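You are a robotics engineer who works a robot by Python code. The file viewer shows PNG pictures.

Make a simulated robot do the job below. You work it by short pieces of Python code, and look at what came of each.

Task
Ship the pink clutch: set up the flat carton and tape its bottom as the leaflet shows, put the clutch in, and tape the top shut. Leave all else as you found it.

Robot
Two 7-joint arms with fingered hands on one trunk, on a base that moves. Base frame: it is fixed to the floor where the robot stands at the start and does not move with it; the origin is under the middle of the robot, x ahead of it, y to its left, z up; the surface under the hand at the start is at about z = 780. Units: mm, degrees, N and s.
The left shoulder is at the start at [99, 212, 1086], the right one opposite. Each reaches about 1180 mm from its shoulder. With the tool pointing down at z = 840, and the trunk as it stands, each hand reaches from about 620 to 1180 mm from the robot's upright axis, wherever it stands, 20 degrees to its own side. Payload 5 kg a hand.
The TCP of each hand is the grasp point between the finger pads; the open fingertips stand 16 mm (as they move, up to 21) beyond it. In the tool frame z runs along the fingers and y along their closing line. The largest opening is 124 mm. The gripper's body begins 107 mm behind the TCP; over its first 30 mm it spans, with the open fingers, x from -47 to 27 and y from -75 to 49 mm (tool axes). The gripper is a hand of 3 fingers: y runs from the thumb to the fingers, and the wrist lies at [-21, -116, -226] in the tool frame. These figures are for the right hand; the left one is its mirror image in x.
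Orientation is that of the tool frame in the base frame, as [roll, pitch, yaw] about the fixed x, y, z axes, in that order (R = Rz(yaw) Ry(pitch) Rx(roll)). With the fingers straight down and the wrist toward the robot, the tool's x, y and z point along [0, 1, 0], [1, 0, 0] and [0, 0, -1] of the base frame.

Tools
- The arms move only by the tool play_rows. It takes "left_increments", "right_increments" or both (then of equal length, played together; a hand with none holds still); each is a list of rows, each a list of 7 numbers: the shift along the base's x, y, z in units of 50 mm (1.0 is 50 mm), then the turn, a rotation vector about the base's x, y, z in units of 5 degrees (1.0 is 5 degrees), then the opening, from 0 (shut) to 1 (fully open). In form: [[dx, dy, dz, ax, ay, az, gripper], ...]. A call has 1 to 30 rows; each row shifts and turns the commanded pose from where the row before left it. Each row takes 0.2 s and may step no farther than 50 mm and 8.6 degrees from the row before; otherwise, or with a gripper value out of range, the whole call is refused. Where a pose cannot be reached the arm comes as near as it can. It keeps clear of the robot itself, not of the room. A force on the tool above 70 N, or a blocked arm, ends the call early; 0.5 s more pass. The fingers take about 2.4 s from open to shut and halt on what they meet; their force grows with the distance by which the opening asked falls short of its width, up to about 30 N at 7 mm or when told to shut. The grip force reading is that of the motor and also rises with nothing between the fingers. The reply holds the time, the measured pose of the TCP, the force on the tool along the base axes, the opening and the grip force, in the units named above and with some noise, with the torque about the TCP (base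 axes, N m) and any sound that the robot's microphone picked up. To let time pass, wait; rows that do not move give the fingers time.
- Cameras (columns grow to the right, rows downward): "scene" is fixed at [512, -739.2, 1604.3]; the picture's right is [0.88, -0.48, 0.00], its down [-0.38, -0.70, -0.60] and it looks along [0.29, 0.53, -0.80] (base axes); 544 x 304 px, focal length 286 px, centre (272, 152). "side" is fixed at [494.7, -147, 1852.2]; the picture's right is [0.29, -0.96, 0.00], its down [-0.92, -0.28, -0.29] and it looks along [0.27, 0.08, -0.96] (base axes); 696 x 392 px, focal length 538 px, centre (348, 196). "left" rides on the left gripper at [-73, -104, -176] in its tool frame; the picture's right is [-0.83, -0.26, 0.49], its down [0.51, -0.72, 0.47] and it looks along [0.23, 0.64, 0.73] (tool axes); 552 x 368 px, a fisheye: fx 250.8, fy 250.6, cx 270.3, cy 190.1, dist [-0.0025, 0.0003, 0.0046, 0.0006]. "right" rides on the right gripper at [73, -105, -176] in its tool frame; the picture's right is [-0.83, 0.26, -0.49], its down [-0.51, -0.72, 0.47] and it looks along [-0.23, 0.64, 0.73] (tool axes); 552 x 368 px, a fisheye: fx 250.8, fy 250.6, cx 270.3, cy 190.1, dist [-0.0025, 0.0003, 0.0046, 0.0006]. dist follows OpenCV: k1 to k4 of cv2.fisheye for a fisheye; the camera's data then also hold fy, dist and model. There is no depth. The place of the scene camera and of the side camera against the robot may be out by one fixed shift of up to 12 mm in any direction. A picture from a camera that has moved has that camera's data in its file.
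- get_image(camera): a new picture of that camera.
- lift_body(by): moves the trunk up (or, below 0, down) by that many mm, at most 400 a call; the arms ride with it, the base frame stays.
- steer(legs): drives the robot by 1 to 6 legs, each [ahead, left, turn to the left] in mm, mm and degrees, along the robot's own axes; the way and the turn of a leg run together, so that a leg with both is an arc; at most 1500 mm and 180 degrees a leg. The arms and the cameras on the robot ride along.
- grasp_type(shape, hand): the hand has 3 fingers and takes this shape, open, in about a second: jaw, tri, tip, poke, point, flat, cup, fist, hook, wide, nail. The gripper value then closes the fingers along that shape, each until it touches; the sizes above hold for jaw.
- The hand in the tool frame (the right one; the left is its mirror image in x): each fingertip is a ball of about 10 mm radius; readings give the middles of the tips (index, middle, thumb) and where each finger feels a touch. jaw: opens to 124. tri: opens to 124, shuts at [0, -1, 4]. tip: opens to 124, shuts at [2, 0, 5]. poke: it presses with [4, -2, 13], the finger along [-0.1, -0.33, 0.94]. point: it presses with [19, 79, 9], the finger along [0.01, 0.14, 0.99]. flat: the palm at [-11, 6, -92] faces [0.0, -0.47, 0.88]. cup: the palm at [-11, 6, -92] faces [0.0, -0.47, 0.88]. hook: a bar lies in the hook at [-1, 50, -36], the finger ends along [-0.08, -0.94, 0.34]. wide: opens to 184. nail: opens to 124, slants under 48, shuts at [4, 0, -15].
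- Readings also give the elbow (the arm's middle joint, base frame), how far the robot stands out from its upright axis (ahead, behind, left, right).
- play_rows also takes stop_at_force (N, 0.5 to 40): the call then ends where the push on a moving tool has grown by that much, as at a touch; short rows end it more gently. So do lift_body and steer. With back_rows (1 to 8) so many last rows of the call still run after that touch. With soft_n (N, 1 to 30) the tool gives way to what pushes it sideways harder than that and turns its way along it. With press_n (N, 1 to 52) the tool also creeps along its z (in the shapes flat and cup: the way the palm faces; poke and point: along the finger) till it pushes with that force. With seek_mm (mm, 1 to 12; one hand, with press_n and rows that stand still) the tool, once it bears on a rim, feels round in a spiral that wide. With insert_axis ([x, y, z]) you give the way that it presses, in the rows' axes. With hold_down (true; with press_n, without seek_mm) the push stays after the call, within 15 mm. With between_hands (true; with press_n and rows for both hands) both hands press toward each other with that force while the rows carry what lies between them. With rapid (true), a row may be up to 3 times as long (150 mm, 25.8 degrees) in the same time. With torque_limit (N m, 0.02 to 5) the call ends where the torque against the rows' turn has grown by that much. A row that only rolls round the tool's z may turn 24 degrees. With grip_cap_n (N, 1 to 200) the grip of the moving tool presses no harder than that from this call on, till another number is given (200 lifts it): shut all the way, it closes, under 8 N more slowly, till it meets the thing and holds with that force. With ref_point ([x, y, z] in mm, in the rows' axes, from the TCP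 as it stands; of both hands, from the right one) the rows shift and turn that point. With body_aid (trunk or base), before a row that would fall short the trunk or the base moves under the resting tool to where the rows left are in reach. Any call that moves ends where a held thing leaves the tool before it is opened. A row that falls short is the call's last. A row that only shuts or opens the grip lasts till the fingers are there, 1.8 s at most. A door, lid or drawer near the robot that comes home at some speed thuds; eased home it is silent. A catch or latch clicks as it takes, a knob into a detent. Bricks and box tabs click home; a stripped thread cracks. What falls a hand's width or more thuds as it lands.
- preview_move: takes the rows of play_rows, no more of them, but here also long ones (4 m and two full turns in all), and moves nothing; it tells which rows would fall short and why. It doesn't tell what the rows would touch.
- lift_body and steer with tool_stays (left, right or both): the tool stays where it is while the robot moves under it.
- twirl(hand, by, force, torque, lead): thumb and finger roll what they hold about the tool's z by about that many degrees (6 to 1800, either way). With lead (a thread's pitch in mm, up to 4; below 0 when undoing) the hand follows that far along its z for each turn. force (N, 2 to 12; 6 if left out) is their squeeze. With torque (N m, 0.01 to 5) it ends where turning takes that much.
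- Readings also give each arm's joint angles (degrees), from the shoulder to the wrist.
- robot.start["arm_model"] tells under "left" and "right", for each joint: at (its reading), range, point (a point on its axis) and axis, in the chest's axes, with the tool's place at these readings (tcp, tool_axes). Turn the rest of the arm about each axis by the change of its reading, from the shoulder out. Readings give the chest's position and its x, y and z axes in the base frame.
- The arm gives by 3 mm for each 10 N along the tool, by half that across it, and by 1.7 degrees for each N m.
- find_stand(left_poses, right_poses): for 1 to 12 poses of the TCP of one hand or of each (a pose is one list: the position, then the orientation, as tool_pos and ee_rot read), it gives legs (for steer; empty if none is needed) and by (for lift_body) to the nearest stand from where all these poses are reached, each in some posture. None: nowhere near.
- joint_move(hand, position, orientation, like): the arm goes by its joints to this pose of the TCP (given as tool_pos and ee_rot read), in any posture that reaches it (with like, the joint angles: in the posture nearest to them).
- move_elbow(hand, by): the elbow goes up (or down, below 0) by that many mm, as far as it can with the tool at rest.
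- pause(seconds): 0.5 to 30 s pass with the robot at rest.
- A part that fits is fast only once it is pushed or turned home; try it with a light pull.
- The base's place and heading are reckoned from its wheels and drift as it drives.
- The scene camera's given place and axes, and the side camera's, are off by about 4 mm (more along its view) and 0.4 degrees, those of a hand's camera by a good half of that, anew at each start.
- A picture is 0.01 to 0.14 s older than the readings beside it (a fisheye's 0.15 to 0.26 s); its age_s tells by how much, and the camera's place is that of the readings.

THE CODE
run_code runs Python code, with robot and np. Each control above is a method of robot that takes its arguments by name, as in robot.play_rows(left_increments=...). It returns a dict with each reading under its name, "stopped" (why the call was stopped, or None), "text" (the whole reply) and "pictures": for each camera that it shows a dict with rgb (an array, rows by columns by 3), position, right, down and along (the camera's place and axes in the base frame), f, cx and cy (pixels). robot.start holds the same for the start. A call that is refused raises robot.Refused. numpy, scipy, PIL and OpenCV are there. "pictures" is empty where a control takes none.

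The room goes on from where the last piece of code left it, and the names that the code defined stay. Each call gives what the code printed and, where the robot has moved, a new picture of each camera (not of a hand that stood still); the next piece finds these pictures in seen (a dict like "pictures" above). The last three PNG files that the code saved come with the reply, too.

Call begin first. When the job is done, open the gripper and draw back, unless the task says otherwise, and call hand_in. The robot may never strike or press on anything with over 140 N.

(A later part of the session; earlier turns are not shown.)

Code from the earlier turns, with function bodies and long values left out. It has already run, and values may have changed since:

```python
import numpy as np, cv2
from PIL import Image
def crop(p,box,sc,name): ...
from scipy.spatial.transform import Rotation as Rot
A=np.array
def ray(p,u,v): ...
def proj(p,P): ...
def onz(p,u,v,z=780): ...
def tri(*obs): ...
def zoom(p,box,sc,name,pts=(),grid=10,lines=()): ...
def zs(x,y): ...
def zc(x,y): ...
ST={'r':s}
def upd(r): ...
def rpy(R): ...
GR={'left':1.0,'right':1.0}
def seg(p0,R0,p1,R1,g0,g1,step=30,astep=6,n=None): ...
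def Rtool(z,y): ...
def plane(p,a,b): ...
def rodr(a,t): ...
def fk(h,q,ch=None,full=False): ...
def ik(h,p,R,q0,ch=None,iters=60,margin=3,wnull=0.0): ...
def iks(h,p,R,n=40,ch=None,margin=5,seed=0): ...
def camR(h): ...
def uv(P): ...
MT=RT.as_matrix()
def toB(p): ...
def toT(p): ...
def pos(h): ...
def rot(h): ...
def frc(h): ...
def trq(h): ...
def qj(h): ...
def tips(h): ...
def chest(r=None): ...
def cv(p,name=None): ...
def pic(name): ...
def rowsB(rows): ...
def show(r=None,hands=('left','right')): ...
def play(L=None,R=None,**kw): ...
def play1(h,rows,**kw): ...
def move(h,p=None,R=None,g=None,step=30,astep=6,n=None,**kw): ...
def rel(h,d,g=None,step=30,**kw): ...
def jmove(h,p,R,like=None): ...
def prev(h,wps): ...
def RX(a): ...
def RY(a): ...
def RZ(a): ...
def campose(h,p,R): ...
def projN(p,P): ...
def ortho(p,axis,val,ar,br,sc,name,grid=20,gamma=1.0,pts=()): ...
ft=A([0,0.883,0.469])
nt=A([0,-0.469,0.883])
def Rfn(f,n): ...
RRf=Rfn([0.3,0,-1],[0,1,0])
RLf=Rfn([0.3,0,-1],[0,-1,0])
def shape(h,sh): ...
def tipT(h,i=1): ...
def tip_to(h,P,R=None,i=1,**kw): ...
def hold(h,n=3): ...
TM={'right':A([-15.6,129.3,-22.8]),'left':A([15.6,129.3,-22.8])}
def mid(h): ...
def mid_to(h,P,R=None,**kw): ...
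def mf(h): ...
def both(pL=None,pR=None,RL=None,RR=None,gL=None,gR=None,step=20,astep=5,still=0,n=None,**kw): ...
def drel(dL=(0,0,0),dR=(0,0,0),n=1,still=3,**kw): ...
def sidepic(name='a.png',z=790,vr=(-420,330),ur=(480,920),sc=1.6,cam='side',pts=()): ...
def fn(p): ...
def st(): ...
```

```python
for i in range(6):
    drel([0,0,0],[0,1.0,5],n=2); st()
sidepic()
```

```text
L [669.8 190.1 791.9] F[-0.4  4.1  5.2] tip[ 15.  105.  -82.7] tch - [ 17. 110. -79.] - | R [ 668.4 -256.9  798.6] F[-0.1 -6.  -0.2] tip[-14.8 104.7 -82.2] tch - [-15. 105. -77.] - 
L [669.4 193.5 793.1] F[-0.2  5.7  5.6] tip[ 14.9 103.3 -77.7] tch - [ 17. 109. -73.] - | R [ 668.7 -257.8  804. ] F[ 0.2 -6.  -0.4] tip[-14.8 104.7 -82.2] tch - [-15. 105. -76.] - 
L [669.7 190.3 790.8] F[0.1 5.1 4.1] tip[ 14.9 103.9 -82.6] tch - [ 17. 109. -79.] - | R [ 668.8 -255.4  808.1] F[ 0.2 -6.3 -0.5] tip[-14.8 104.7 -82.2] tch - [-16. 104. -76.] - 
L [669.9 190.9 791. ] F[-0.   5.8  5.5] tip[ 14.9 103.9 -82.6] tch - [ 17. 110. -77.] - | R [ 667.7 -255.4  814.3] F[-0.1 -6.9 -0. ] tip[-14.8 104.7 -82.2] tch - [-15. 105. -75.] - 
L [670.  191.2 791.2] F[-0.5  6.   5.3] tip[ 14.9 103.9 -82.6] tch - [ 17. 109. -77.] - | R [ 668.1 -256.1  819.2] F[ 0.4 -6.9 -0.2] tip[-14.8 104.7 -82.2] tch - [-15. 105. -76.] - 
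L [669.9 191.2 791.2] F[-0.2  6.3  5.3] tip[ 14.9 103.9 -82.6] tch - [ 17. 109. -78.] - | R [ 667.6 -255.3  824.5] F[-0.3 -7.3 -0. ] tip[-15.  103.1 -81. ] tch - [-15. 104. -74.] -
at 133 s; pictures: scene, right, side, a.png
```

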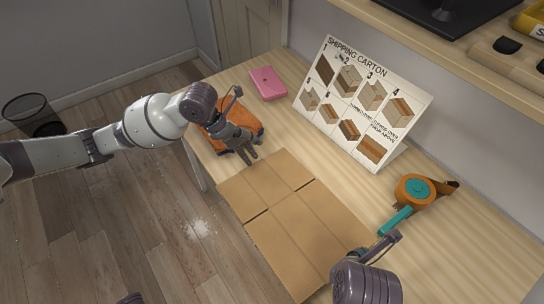

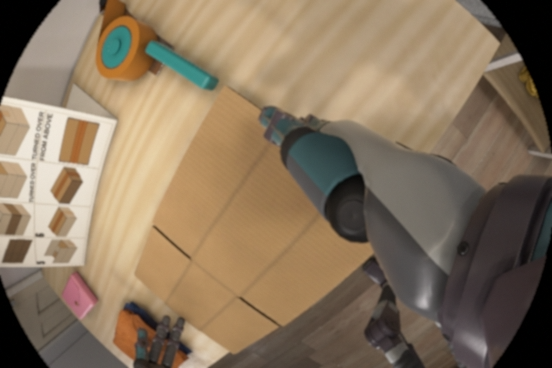

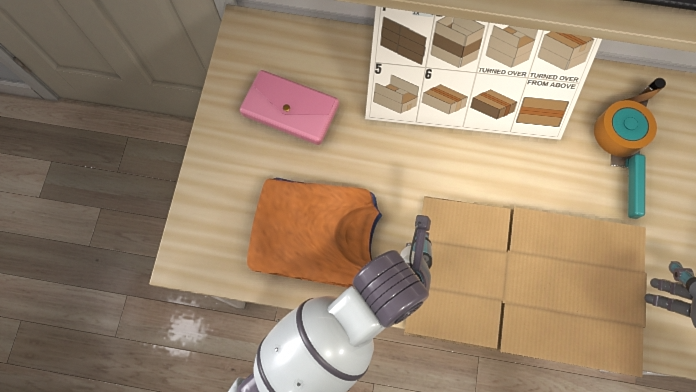

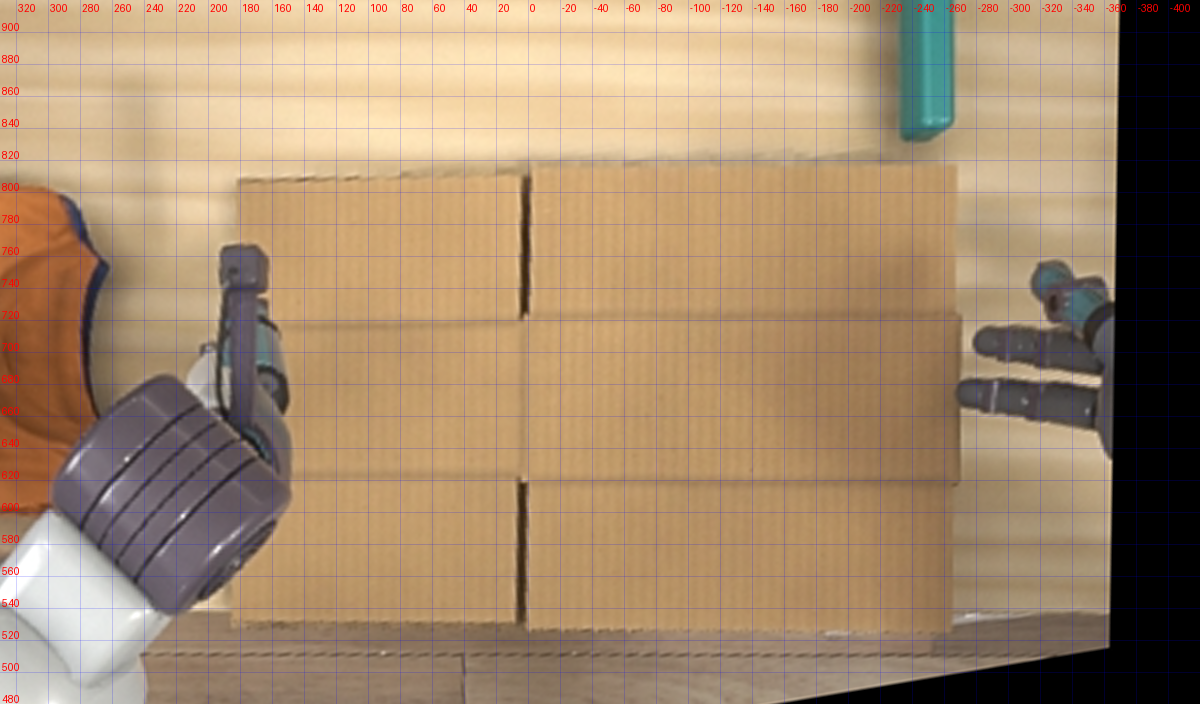

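```python
for i in range(10):
    drel([0,0,0],[0,2.0,3],n=2); st()
    if mf('right')[1]<-12: break
sidepic(cam='scene')
```

```text
L [669.6 184.6 792.1] F[-0.1  0.6  4.9] tip[ 15.6 102.7 -78.2] tch - [ 20. 112. -80.] - | R [ 668.2 -248.2  826.2] F[-0.2  0.2 -0.1] tip[-14.8 104.3 -82.6] tch - - - 
L [668.5 183.2 792.3] F[-1.  -2.9  8.8] tip[ 13.4 104.2 -82.8] tch - [ 20. 117. -86.] - | R [ 669.3 -244.8  829.5] F[ 0.   0.4 -0.1] tip[-14.8 104.3 -82.6] tch - - - 
L [669.6 183.9 793.1] F[-0.  -2.5  8.2] tip[ 14.8 105.1 -83.5] tch - [ 22. 115. -88.] - | R [ 667.2 -242.   831.9] F[-0.  -0.2  0.3] tip[-14.8 104.3 -82.6] tch - - - 
L [669.8 184.4 793.2] F[ 0.5 -1.4  7.7] tip[ 14.8 105.1 -83.5] tch - [ 21. 115. -87.] - | R [ 668.2 -240.1  835. ] F[ 0.2 -0.2  0.1] tip[-14.8 104.3 -82.6] tch - - - 
L [670.4 185.8 792.7] F[ 0.5 -0.2  7.4] tip[ 15.1 104.  -82.1] tch - [ 21. 115. -87.] - | R [ 667.9 -238.1  837.2] F[0.1 0.5 0.4] tip[-14.8 104.3 -82.6] tch - - - 
L [670.6 186.2 793. ] F[ 0.9 -0.1  7.5] tip[ 15.1 104.  -82.1] tch - [ 21. 114. -86.] - | R [ 667.6 -235.5  840.9] F[ 0.  -0.1 -0.2] tip[-14.8 104.3 -82.6] tch - - - 
L [670.6 186.1 793. ] F[0.6 0.1 7. ] tip[ 15.1 104.  -82.1] tch - [ 21. 115. -86.] - | R [ 668.6 -234.5  843.9] F[0.4 0.  0. ] tip[-14.8 104.3 -82.6] tch - - - 
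L [670.6 186.2 793. ] F[ 1.  -0.   6.9] tip[ 15.1 104.  -82.1] tch - [ 21. 115. -86.] - | R [ 668.6 -232.   846.7] F[-0.1  0.1  0.1] tip[-14.8 104.3 -82.6] tch - - - 
L [669.9 186.1 792.7] F[ 0.1 -0.1  6.7] tip[ 15.1 104.  -82.1] tch - [ 20. 115. -86.] - | R [ 668.5 -230.   851.1] F[ 0.2 -0.1  0.1] tip[-14.8 104.3 -82.6] tch - - - 
L [670.1 186.1 792.7] F[ 0.5 -0.   7.1] tip[ 15.1 104.  -82.1] tch - [ 21. 115. -86.] - | R [ 668.6 -227.5  852.8] F[ 0.2 -0.3 -0.2] tip[-14.8 104.3 -82.6] tch - - -
at 145 s; pictures: scene, right, left, side, a.png
```

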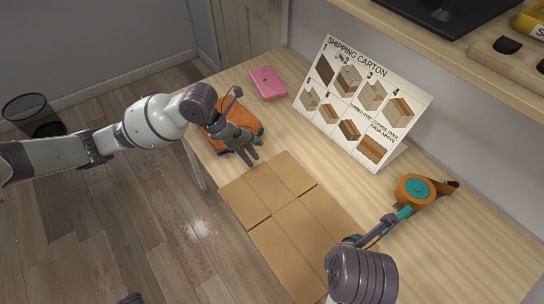

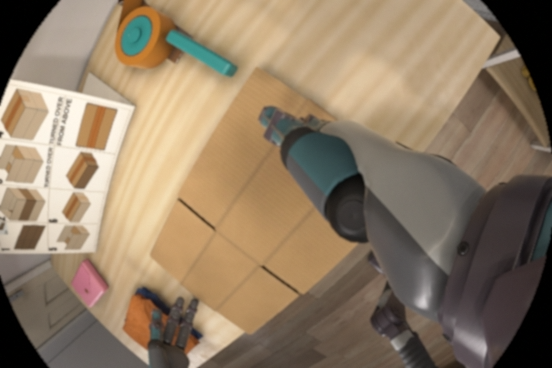

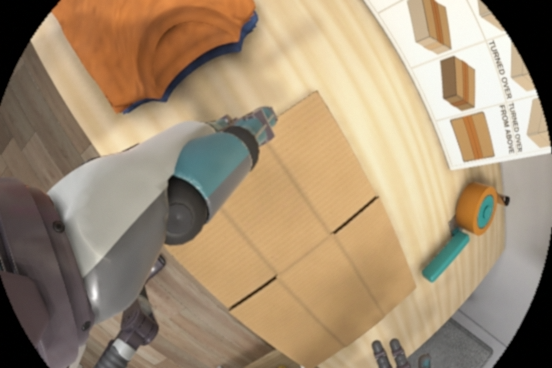

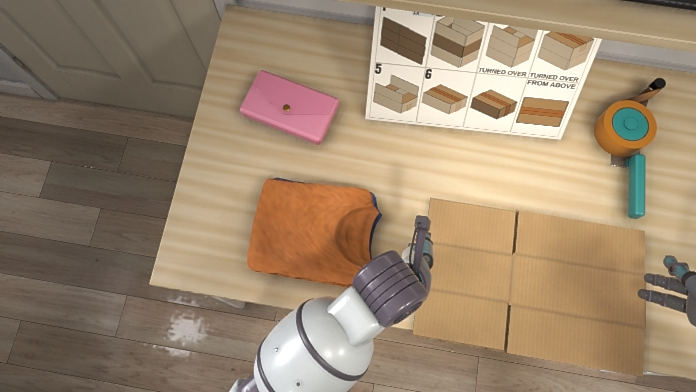

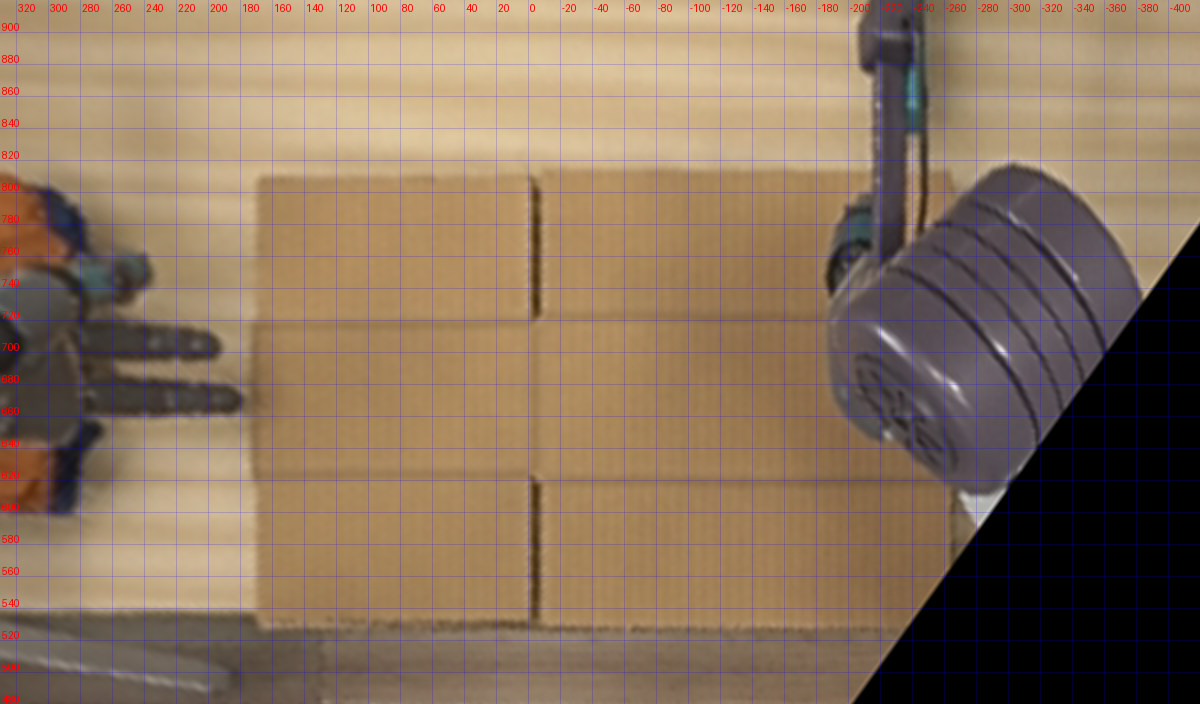

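```python
CMD={}
def sync(*hs):
    for h in hs or ('left','right'): CMD[h]=(pos(h),rot(h))
sync()
LOG=[]
def play(L=None,R=None,**kw):
    n=len(L or R)
    for k in ('ref_point','insert_axis'):
        if k in kw: kw[k]=list(MT@A(kw[k],float))
    for i in range(0,n,30):
        a={}
        for h,rows in(('left',L),('right',R)):
            if rows: a[h+'_increments']=rowsB(rows[i:i+30])
        r=upd(robot.play_rows(**a,**kw))
        short=any('out of reach' in k for k in r)
        for h,rows in(('left',L),('right',R)):
            if rows:
                GR[h]=rows[i:i+30][-1][6]
                if r['stopped'] or short or 'press_n' in kw or 'soft_n' in kw: sync(h)
                else:
                    p,Rr=CMD[h]
                    for x in rows[i:i+30]: p=p+A(x[:3])*50; Rr=Rot.from_rotvec(A(x[3:6])*5,degrees=True)*Rr
                    CMD[h]=(p,Rr)
        if short: print('SHORT',{k:v for k,v in r.items() if 'out of reach' in k})
        if r['stopped'] or short: break
    return r
def rows_to(h,poses,g=None):
    p,R=CMD[h]; rows=[]
    for k,(p1,R1) in enumerate(poses):
        gg=GR[h] if g is None else (g[k] if hasattr(g,'__len__') else g)
        rows+=seg(p,R,p1,R1,gg,gg,n=1); p,R=A(p1,float),R1
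    return rows
def interp(a,b,n,ref=None):
    (p0,R0),(p1,R1)=a,b; rv=(R1*R0.inv()).as_rotvec(); ref=np.zeros(3) if ref is None else A(ref,float)
    c0,c1=p0+R0.apply(ref),A(p1,float)+R1.apply(ref); out=[]
    for t in np.arange(1,n+1)/n:
        R=Rot.from_rotvec(rv*t)*R0; out.append((c0+(c1-c0)*t-R.apply(ref),R))
    return out
def nsteps(a,b,step,astep,ref=None):
    ang=(b[1]*a[1].inv()).magnitude()*180/np.pi; d=np.linalg.norm(A(b[0])-a[0])
    if ref is not None: d=max(d,np.linalg.norm(A(b[0])+b[1].apply(ref)-a[0]-a[1].apply(ref)))
    return max(1,int(np.ceil(max(d/step,ang/astep)-1e-9)))
def go(L=None,R=None,refL=None,refR=None,gL=None,gR=None,step=25,astep=5,still=0,n=None,**kw):
    """L,R: (point, rotation) targets of the ref point (tool frame) ; absolute in commanded terms"""
    T={}
    for h,t,ref in(('left',L,refL),('right',R,refR)):
        if t is not None:
            Rr=CMD[h][1] if t[1] is None else t[1]; rf=np.zeros(3) if ref is None else A(ref,float)
            P=CMD[h][0]+CMD[h][1].apply(rf) if t[0] is None else A(t[0],float)
            T[h]=((P-Rr.apply(rf),Rr),rf)
    n=n or max(nsteps(CMD[h],T[h][0],step,astep,T[h][1]) for h in T)
    rows={}
    for h,g in(('left',gL),('right',gR)):
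        if h in T:
            ps=interp(CMD[h],T[h][0],n,T[h][1]); rows[h]=rows_to(h,ps+[ps[-1]]*still,g)
    return play(rows.get('left'),rows.get('right'),**kw)
def cp(h,ref=None): return CMD[h][0]+(0 if ref is None else CMD[h][1].apply(ref))
def gmid(L=None,R=None,**kw): return go(L,R,TM['left'],TM['right'],**kw)
def snap(*names):
    d={n:pic(n) for n in names or ('side','scene')}; LOG.append(d); return d
drel([0,0,6]); sync()
for tilt in (0,20,35):
    R=RX(tilt)*RRf; print(ik('right',A([669,-270,805])-R.apply(TM['right']),R,qj('right')))
for tilt in (0,-20,-35):
    R=RX(tilt)*RLf; print(ik('left',A([669,186,792])-R.apply(TM['left']),R,qj('left')))
gmid(R=([669,-290,850],RRf)); gmid(R=([669,-290,793.5],RRf),L=([669,186,798],RX(-12)*RLf),still=3); st()
```

```text
(array([ 47.1,  41.2, -12.3, 119.1,  64.6, -93.3, 122.4]), 0.0175876084378794)
(array([ 39. ,  41.1,  -0.4, 112.7,  82.9, -84.6, 113.5]), 0.005203296361962336)
(array([ 35.1,  37.7,   6.6, 105.8,  95.5, -83.2, 105.7]), 0.0006551782643459638)
(array([ 51.3,  36.3, -22.2, 120.6,  58.1, -92.4, 129.9]), 0.014732494420906779)
(array([ 41.7,  37.8,  -9.6, 116.4,  76.1, -80.3, 120.5]), 0.0012819748548595854)
(array([ 36. ,  36.5,  -2.5, 110.7,  90.6, -75.2, 111. ]), 0.16018490361217833)
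L [671.4 187.  799.9] F[ 0.6 -0.1 -0.1] tip[ 15.5 104.5 -82.5] tch - - - | R [ 670.2 -289.8  792.6] F[ 0.2  0.1 -0.3] tip[-14.8 104.3 -82.6] tch - - -
at 148 s; pictures: scene, right, left, side
```

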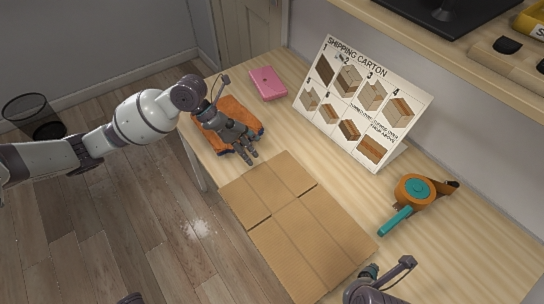

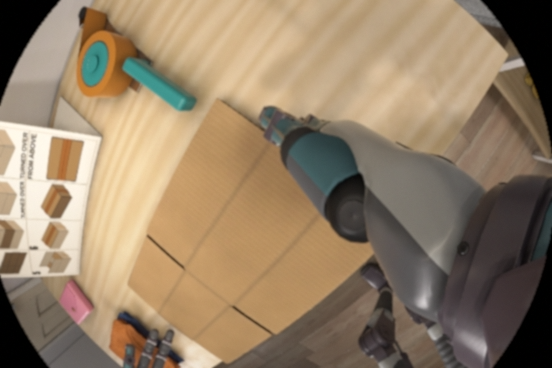

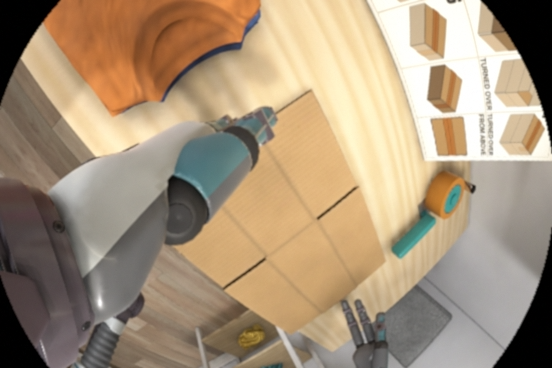

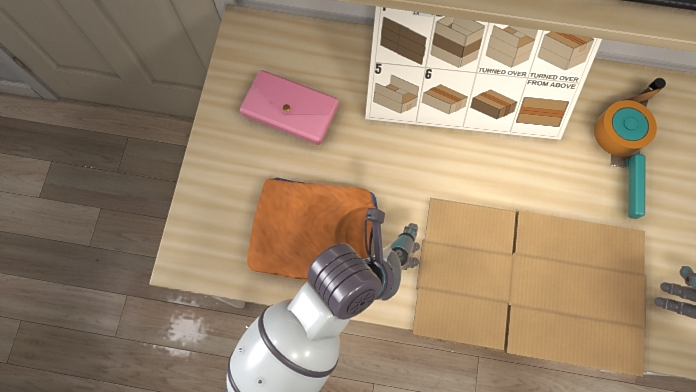

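```python
for i in range(12):
    drel([0,0,-2 if i<3 else -1.2]); 
    if mf('left')[2]>7: break
gmid(R=([669,-282,793.2],RX(15)*RRf),still=3); st()
drel(dR=[0,14,0],n=5); st()
for i in range(14):
    drel([0,0,0],[0,1.5,0])
    if mf('right')[1]<-4.5: break
st()
if mf('right')[1]<-4:
    CR=TM['right']+9*nt
    c=cp('right',CR)
    go(R=(c+[0,0.5,10],RX(22)*RRf),refR=CR,n=4,still=3); drel(); st()
    go(R=(c+[0,2,18],RX(35)*RRf),refR=CR,n=5,still=3); drel(); st()
snap()
```

```text
L [669.9 185.9 794.1] F[-0.4 -1.1 10.6] tip[ 14.6 104.7 -82.9] tch - [ 21. 115. -86.] - | R [ 668.4 -283.7  794.8] F[-0.5 -0.2  0.4] tip[-14.8 104.3 -82.6] tch - - - 
L [670.  186.3 794. ] F[-0.4 -2.1 11.9] tip[ 14.6 104.7 -82.9] tch - [ 22. 115. -85.] - | R [ 669.1 -271.3  792.7] F[-0.  -0.8  0.6] tip[-16.1 103.3 -78.2] tch - [-16. 105. -70.] - 
L [669.4 192.  794. ] F[-0.5  3.8 10.1] tip[ 15.1 104.5 -82.1] tch - [ 17. 111. -77.] - | R [ 668.6 -256.5  794.9] F[ 0.5 -5.1 -0. ] tip[-15.3 105.  -84.5] tch - [-16. 106. -78.] - 
L [669.  194.2 793.3] F[-1.1  4.1 11.8] tip[ 15.  104.6 -80.1] tch - [ 18. 110. -78.] - | R [ 669.1 -255.   804.1] F[ 0.2 -3.7 -0.5] tip[-14.8 105.2 -82.8] tch - [-16. 108. -77.] - 
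L [668.8 194.7 794. ] F[-1.1  5.5 12. ] tip[ 14.7 104.2 -80.5] tch - [ 17. 111. -80.] - | R [ 669.3 -252.   808.6] F[ 0.  -3.4 -0.6] tip[-14.6 105.  -82.4] tch - [-16. 108. -77.] -
at 180 s; pictures: scene, right, left, side
```

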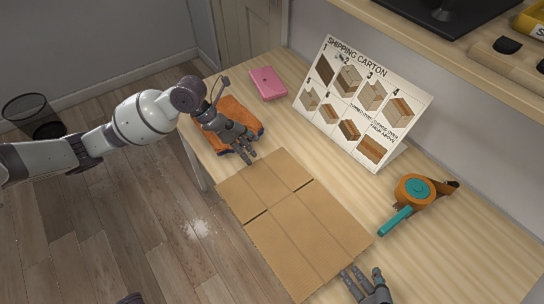

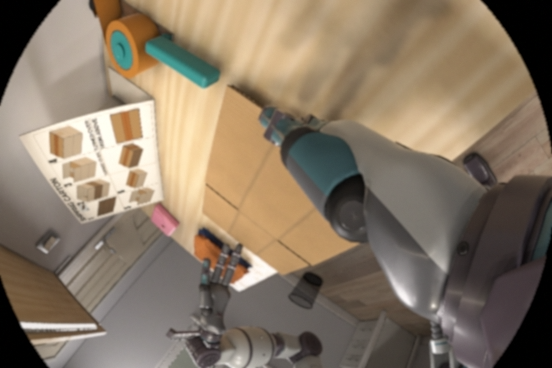

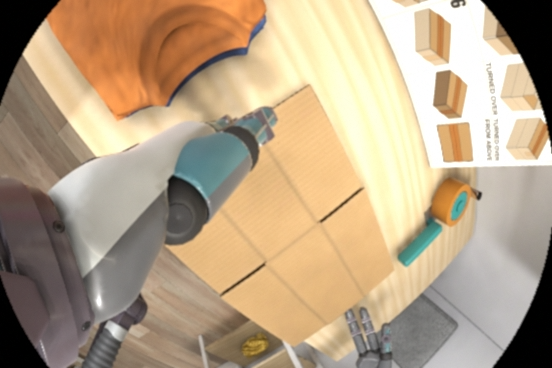

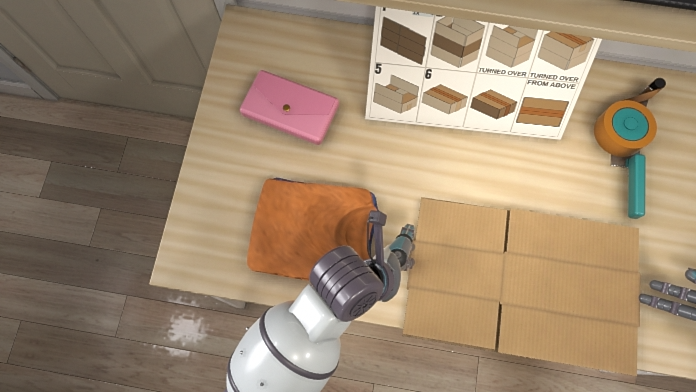

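```python
def meas(h,ref): return pos(h)+rot(h).apply(ref)
for i in range(5):
    drel(dR=[0,2.5,0.5],n=1); st()
    if mf('right')[1]<-8 or mf('right')[1]>-1: break
for i in range(8):
    if mf('right')[1]>-1 or mf('right')[1]<-13: break
    drel(dR=[0,1.0+0.35*i,5],n=2); st()
d=snap(); ortho(d['scene'],'z',790,(-420,330),(480,920),1.6,'a.png')
```

```text
L [670.2 193.1 793.1] F[-0.4  5.1 10. ] tip[ 14.9 102.8 -87.4] tch - [ 19. 112. -86.] - | R [ 669.7 -251.6  810. ] F[ 0.  -4.  -0.4] tip[-15.5 104.5 -83.7] tch - [-16. 109. -78.] - 
L [670.1 194.  793.6] F[-0.7  5.8 11.9] tip[ 14.3 105.5 -83.1] tch - [ 17. 111. -80.] - | R [ 670.9 -250.5  809.6] F[-0.2 -6.7 -0.4] tip[-15.4 105.3 -82.7] tch - [-15. 108. -77.] - 
L [669.5 194.1 793.1] F[-0.7  6.6 10.6] tip[ 15.7 104.5 -83.8] tch - [ 17. 111. -81.] - | R [ 669.7 -250.   811.2] F[-0.3 -8.1 -0.4] tip[-15.1 103.8 -82.2] tch - [-16. 108. -77.] - 
L [669.2 195.  793.6] F[-0.7  7.2 11.4] tip[ 15.  103.6 -82.7] tch - [ 17. 110. -80.] - | R [ 669.9 -250.4  815.1] F[ 0.1 -9.9  0.6] tip[-14.7 104.4 -82.4] tch - [-16. 108. -77.] - 
L [670.2 195.8 793.8] F[-0.4  7.3 10.4] tip[ 15.  103.6 -82.7] tch - [ 17. 110. -80.] - | R [ 668.6 -248.3  819.6] F[ 0.5 -8.8  0.3] tip[-15.2 105.  -82.7] tch - [-16. 108. -78.] - 
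L [670.1 196.  794. ] F[-1.   7.7 11. ] tip[ 15.  103.6 -82.7] tch - [ 17. 111. -81.] - | R [ 670.8 -247.4  825.2] F[-0.2 -9.8  0.6] tip[-14.3 103.7 -82.3] tch - [-16. 108. -77.] - 
L [670.3 195.4 793.8] F[0.1 7.5 9.4] tip[ 15.2 103.6 -83.1] tch - [ 17. 111. -81.] - | R [ 669.4 -245.   829.5] F[  0.3 -10.3   0.9] tip[-14.3 103.7 -82.3] tch - [-16. 108. -77.] - 
L [670.4 196.7 794.1] F[-0.3  8.6  9.4] tip[ 14.4 104.5 -82.9] tch - [ 17. 110. -79.] - | R [ 669.2 -244.6  835.1] F[  0.1 -11.2   1.6] tip[-14.9 102.8 -82.8] tch - [-16. 108. -76.] - 
L [670.5 196.6 793.9] F[-0.2  8.5  9.7] tip[ 14.4 104.5 -82.9] tch - [ 18. 110. -80.] - | R [ 668.8 -242.1  840.2] F[  0.3 -12.8   2.4] tip[-15.3 104.8 -84. ] tch - [-16. 108. -78.] - 
L [670.6 196.3 793.3] F[-0.1  8.7  9.7] tip[ 15.3 103.9 -83.8] tch - [ 17. 110. -80.] - | R [ 670.1 -240.5  846.1] F[  0.3 -13.3   2.7] tip[-14.9 104.  -82.6] tch - [-16. 107. -77.] -
at 194 s; pictures: scene, right, side, a.png
```

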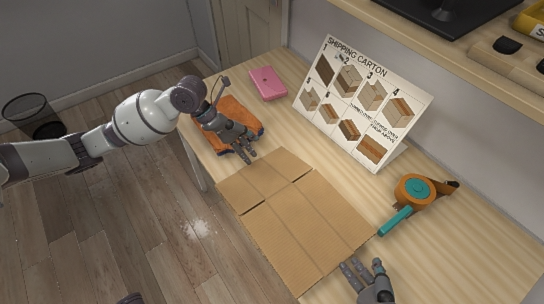

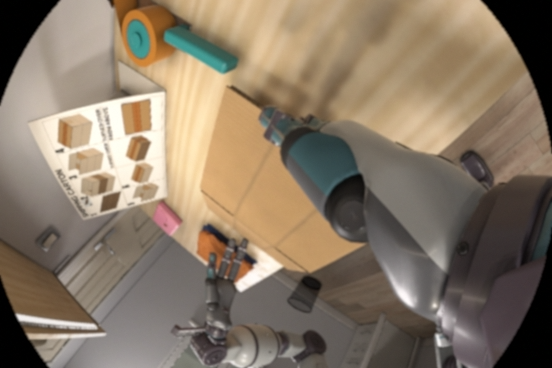

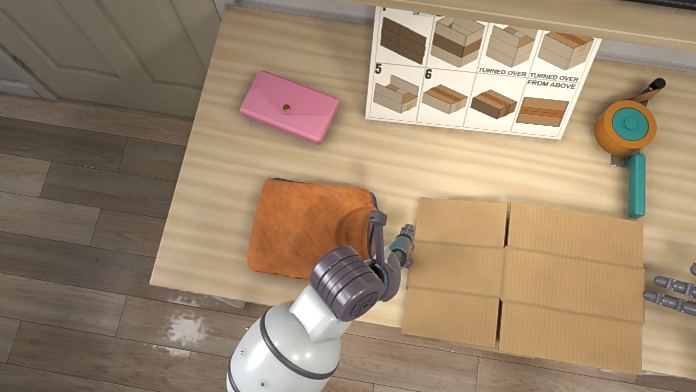

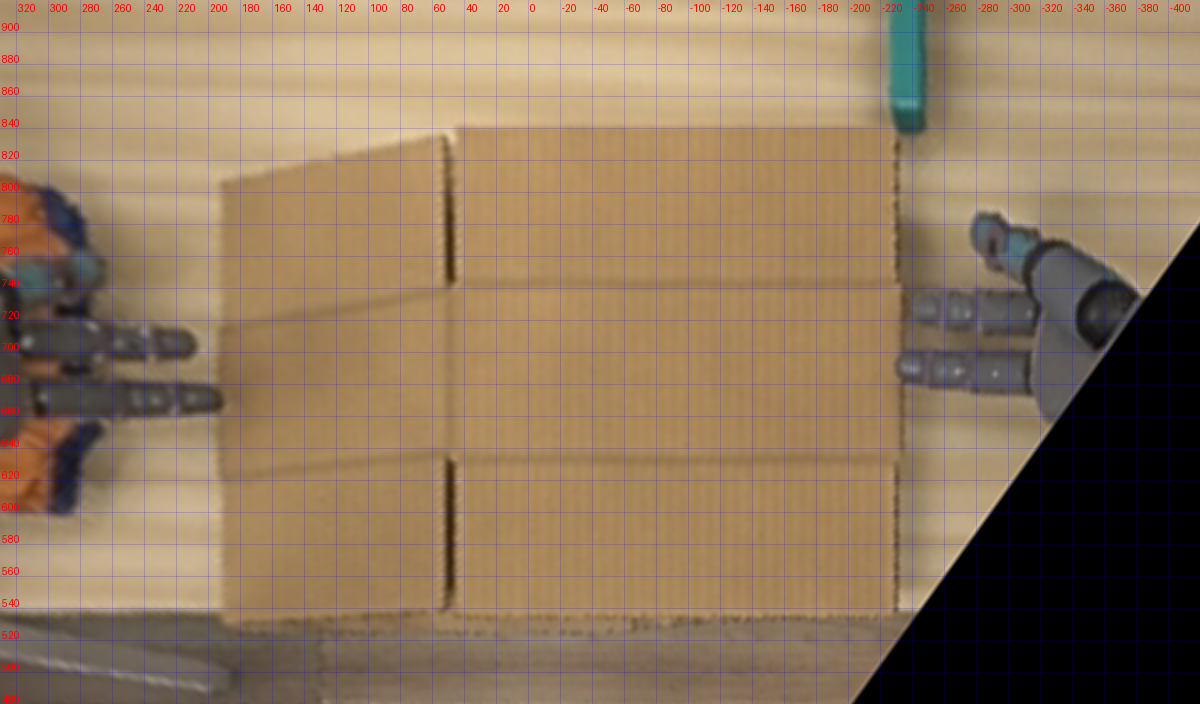

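```python
CR=TM['right']+4*ft+7*nt
thc=21.5; tiltR=35.
def arcstep(dth,dtilt):
    global thc,tiltR
    t0,t1=np.radians(thc),np.radians(thc+dth)
    d=180*A([0,np.cos(t0)-np.cos(t1),np.sin(t1)-np.sin(t0)])
    F=mf('right'); slope=180*np.sin(t0)/(262+180*np.cos(t0))
    ex=F[2]-(-F[1]*slope-0.65)
    nrm=A([0,-np.cos(t0),np.sin(t0)])
    corr=np.clip((ex-0.5)*2.0,-2,3)
    thc+=dth; tiltR+=dtilt
    go(R=(cp('right',CR)+d+nrm*corr,RX(tiltR)*RRf),refR=CR,L=(None,None),n=3,still=3)
    F=mf('right'); c=meas('right',CR); tau=(-F[1]*(c[2]-784)-F[2]*180*np.cos(t1))/1000-0.12*np.cos(t1)
    print(f'th {thc:.0f} ex {ex:.1f} c {c} tau {tau:.2f}',end=' '); st()
    return -F[1]>1 and -F[1]<16
while thc<58:
    if not arcstep(4,-2): break
d=snap()
```

```text
th 26 ex 1.3 c [ 669.3 -228.4  857.9] tau 0.27 L [671.6 198.1 793. ] F[0.1 9.3 9.5] tip[ 15.3 104.9 -82.9] tch - [ 18. 110. -78.] - | R [ 668.1 -236.4  857.7] F[  0.1 -11.4   2.9] tip[-15.6 103.6 -80.5] tch - [-16. 108. -76.] - 
th 30 ex 1.4 c [ 670.5 -221.7  870.9] tau 0.27 L [671.9 198.7 793.5] F[-0.4  9.1 11.1] tip[ 15.3 104.9 -82.9] tch - [ 17. 110. -78.] - | R [ 669.3 -229.6  870.9] F[  0.5 -10.2   3.3] tip[-14.8 103.2 -81.9] tch - [-17. 107. -76.] - 
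th 34 ex 1.8 c [ 670.2 -215.3  882.9] tau 0.26 L [671.8 198.7 792.9] F[0.  9.6 8.9] tip[ 15.3 104.9 -82.9] tch - [ 18. 110. -79.] - | R [ 669.  -223.3  883.2] F[ 0.2 -7.9  2.8] tip[-14.7 104.  -81.6] tch - [-16. 109. -76.] - 
th 38 ex 1.6 c [ 670.8 -207.5  895.2] tau 0.24 L [672.  198.6 792.9] F[0.1 9.5 8.8] tip[ 14.7 105.9 -81.8] tch - [ 17. 110. -79.] - | R [ 669.6 -215.5  895.6] F[-0.2 -5.5  1.9] tip[-16.  103.6 -82.2] tch - [-17. 108. -78.] - 
th 42 ex 1.1 c [ 670.4 -199.4  905.6] tau 0.18 L [671.8 198.1 793.1] F[-0.1  9.1  9.3] tip[ 14.6 104.3 -83.3] tch - [ 17. 110. -78.] - | R [ 669.2 -207.3  906.3] F[-0.5 -4.6  2.1] tip[-15.1 104.6 -82.6] tch - [-16. 108. -77.] - 
th 46 ex 1.4 c [ 670.2 -191.3  915. ] tau 0.20 L [671.9 197.4 792.5] F[-0.   7.8  9. ] tip[ 14.6 104.3 -83.3] tch - [ 17. 110. -79.] - | R [ 669.  -199.2  915.9] F[-0.2 -4.7  2.7] tip[-15.  105.2 -81.4] tch - [-16. 109. -77.] - 
th 50 ex 1.8 c [ 670.3 -183.8  926.4] tau 0.18 L [670.8 193.7 793.3] F[-0.   5.8  8.8] tip[ 15.5 104.  -82.6] tch - [ 18. 110. -80.] - | R [ 669.2 -191.7  927.5] F[-0.8 -3.6  2.1] tip[-15.1 104.9 -79.8] tch - [-16. 109. -77.] - 
th 54 ex 1.5 c [ 669.3 -175.3  933.3] tau 0.22 L [670.7 193.5 793.5] F[-0.3  5.   9.8] tip[ 14.7 104.5 -83. ] tch - [ 18. 112. -82.] - | R [ 668.1 -183.2  934.7] F[-0.1 -2.1  0.2] tip[-14.8 103.8 -82.2] tch - [-16. 109. -77.] - 
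th 58 ex 0.0 c [ 668.9 -163.4  942.9] tau 0.18 L [670.9 193.6 793.7] F[-0.2  4.7 10. ] tip[ 14.7 104.5 -83. ] tch - [ 19. 113. -83.] - | R [ 667.8 -171.2  944.6] F[-0.  -2.5  1.7] tip[-14.8 103.8 -82.2] tch - [-16. 110. -77.] - 
th 62 ex 1.2 c [ 668.8 -153.2  948.1] tau 0.22 L [670.7 193.7 793.6] F[-0.5  4.6 10.4] tip[ 14.7 104.5 -83. ] tch - [ 19. 113. -83.] - | R [ 667.6 -161.   950.1] F[-0.  -2.4  1.5] tip[-15.6 104.1 -83.8] tch - [-16. 109. -79.] -
at 209 s; pictures: scene, right, side
```

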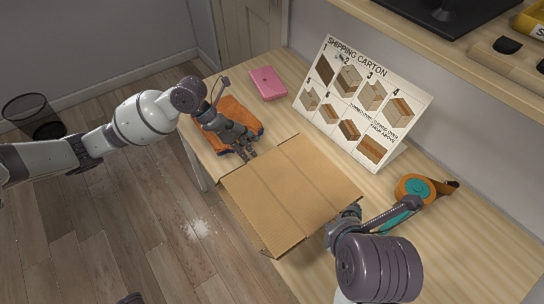

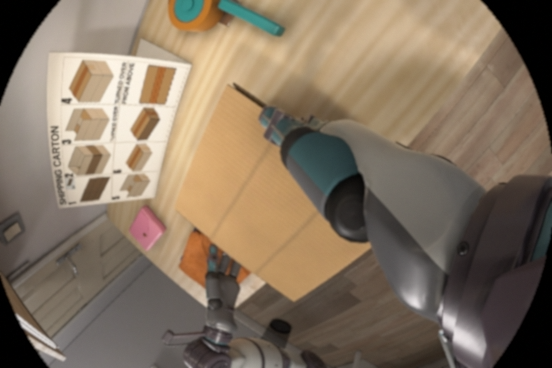

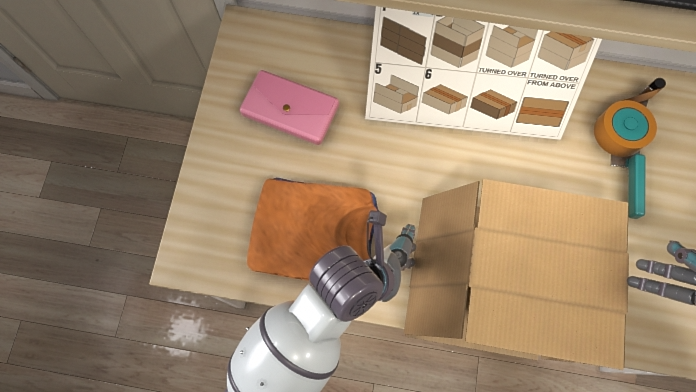

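```python
go(L=(cp('left',TM['left'])+[0,0,3],RX(-30)*RLf),refL=TM['left'],R=(None,None),n=6,still=3); st()
fdir=RX(tiltR).apply([0,0,-1])
drel(dR=fdir*25,n=8); st()
CR=TM['right']-21*ft+7*nt
def arcstep(dth,dtilt):
    global thc,tiltR
    t0,t1=np.radians(thc),np.radians(thc+dth)
    d=180*A([0,np.cos(t0)-np.cos(t1),np.sin(t1)-np.sin(t0)])
    thc+=dth; tiltR+=dtilt
    go(R=(cp('right',CR)+d,RX(tiltR)*RRf),refR=CR,L=(None,None),n=3,still=3)
    F=mf('right'); c=meas('right',CR); tau=(-F[1]*(c[2]-784)-F[2]*180*np.cos(t1))/1000-0.12*np.cos(t1)
    print(f'th {thc:.0f} c {c} tau {tau:.2f}',end=' '); st()
    return -F[1]>0.3 and -F[1]<10
while thc<87:
    if not arcstep(5,-2.5): break
d=snap()
```

```text
L [669.2 194.  793.7] F[0.2 7.1 7.3] tip[ 14.7 104.5 -83. ] tch - [ 20. 113. -85.] - | R [ 667.8 -161.3  950.6] F[-0.3 -2.3  2.2] tip[-14.9 104.5 -83. ] tch - [-17. 110. -78.] - 
L [669.6 188.9 792.4] F[0.2 3.2 5.6] tip[ 15.  104.3 -81.4] tch - [ 20. 113. -83.] - | R [ 669.  -152.1  926.3] F[ 0.2 -1.5  0.6] tip[-15.  103.3 -85. ] tch [ 16.  91. -76.] - - 
th 66 c [ 663.8 -136.9  954.4] tau 0.19 L [669.  188.9 792.3] F[-0.4  2.8  5.7] tip[ 15.  104.3 -81.4] tch - [ 20. 114. -82.] - | R [ 669.9 -139.4  933.2] F[-0.  -1.4 -0. ] tip[-14.7 104.8 -82.6] tch [ 16.  90. -75.] - - 
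th 72 c [ 663.1 -122.8  959.1] tau 0.17 L [669.7 188.1 792.7] F[-0.4  2.6  6. ] tip[ 14.8 105.  -83. ] tch - [ 20. 114. -84.] - | R [ 669.  -126.2  938. ] F[ 0.3 -1.2 -0.1] tip[-14.7 104.8 -82.6] tch [ 16.  90. -74.] - - 
th 76 c [ 662.7 -107.3  964.2] tau 0.20 L [669.1 188.3 792.6] F[-0.1  2.7  6. ] tip[ 14.8 105.  -83. ] tch - [ 20. 113. -84.] - | R [ 668.7 -111.6  943.4] F[ 0.2 -1.3  0.2] tip[-14.7 104.8 -82.6] tch [ 16.  90. -74.] [-15. 105. -74.] - 
th 82 c [663.8 -92.5 965.2] tau 0.21 L [669.4 187.8 792.1] F[-0.   1.9  5.9] tip[ 15.2 104.3 -80.5] tch - [ 18. 112. -82.] - | R [669.9 -97.7 944.5] F[-0.1 -1.3  0.3] tip[-15.3 105.5 -84.1] tch [ 16.  92. -74.] [-15. 104. -75.] - 
th 86 c [661.9 -77.5 969. ] tau 0.13 L [669.7 184.8 794.5] F[-0.1 -0.5  7.4] tip[ 14.3 104.  -87. ] tch - [ 21. 113. -88.] - | R [667.9 -83.6 948.6] F[ 0.1 -0.7 -0.1] tip[-15.3 105.5 -84.1] tch - [-14. 105. -75.] - 
th 92 c [662.7 -60.8 969.4] tau 0.26 L [669.2 186.1 793.6] F[-0.6  1.6  7.4] tip[ 14.9 104.6 -82.4] tch - [ 20. 114. -86.] - | R [668.6 -67.9 949.3] F[ 0.4 -1.4  0.2] tip[-15.2 105.2 -82.6] tch - [-17. 105. -74.] -
at 223 s; pictures: scene, right, left, side
```

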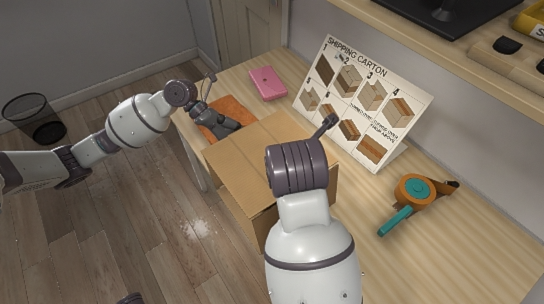

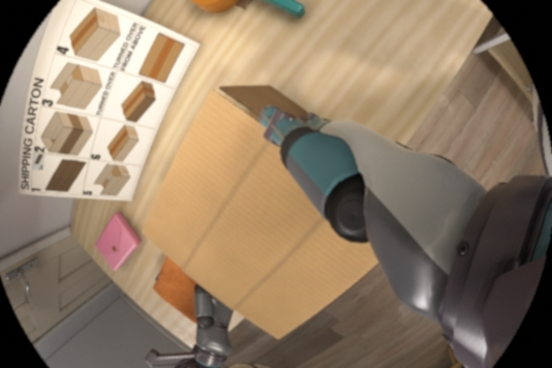

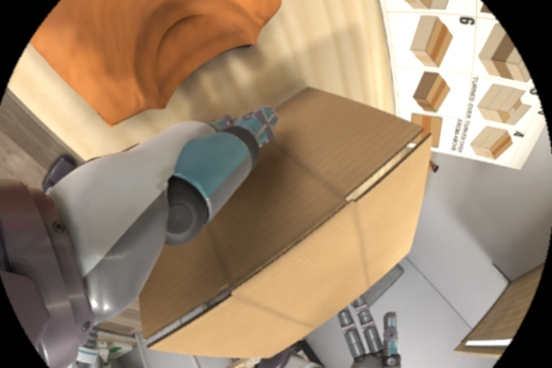

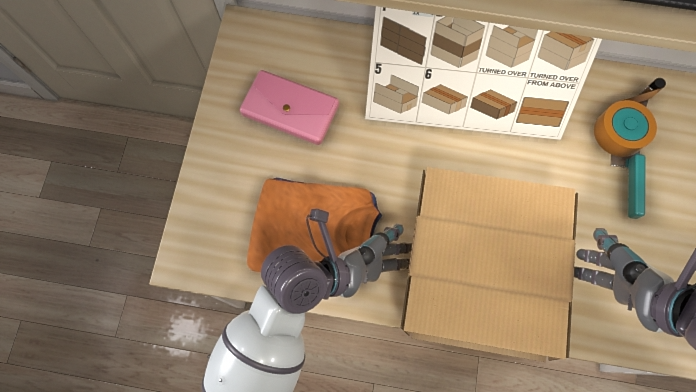

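```python
def sq(d,ztop=963):
    a=ortho(d['side'],'z',ztop,(-140,290),(500,850),2,None); b=ortho(d['side'],'z',782,(-140,290),(500,850),2,None)
    im=Image.new('RGB',(a.width*2,a.height)); im.paste(a,(0,0)); im.paste(b,(a.width,0)); return im
sq(d).save('a.png')
for i in range(2):
    if not arcstep(5,-1.5): break
d=snap(); sq(d,958).save('b.png')
drel(dR=[0,-65,0],n=13); st()
d=snap(); sq(d).save('c.png')
```

```text
th 96 c [663.4 -45.1 969.7] tau 0.18 L [669.5 186.3 793.5] F[-0.6  2.1  6.8] tip[ 14.9 104.6 -82.4] tch - [ 20. 113. -84.] - | R [669.4 -52.7 949.8] F[-0.  -0.9  0.1] tip[-15.2 105.2 -82.6] tch - [-16. 106. -74.] - 
th 102 c [662.4 -29.4 965.3] tau 0.28 L [669.5 185.9 793.8] F[-0.2  1.8  7. ] tip[ 14.9 104.6 -82.4] tch - [ 20. 113. -86.] - | R [668.4 -37.5 945.6] F[ 0.1 -1.4  0. ] tip[-15.2 105.2 -82.6] tch - [-16. 108. -75.] - 
L [669.6 185.9 793.6] F[-0.6  1.6  7.2] tip[ 15.3 103.3 -83.4] tch - [ 21. 115. -87.] - | R [ 670.2 -103.9  944.7] F[-0.  -0.2  0.6] tip[-15.2 105.2 -82.6] tch - - -
at 230 s; pictures: scene, right, side, a.png, b.png, c.png
```

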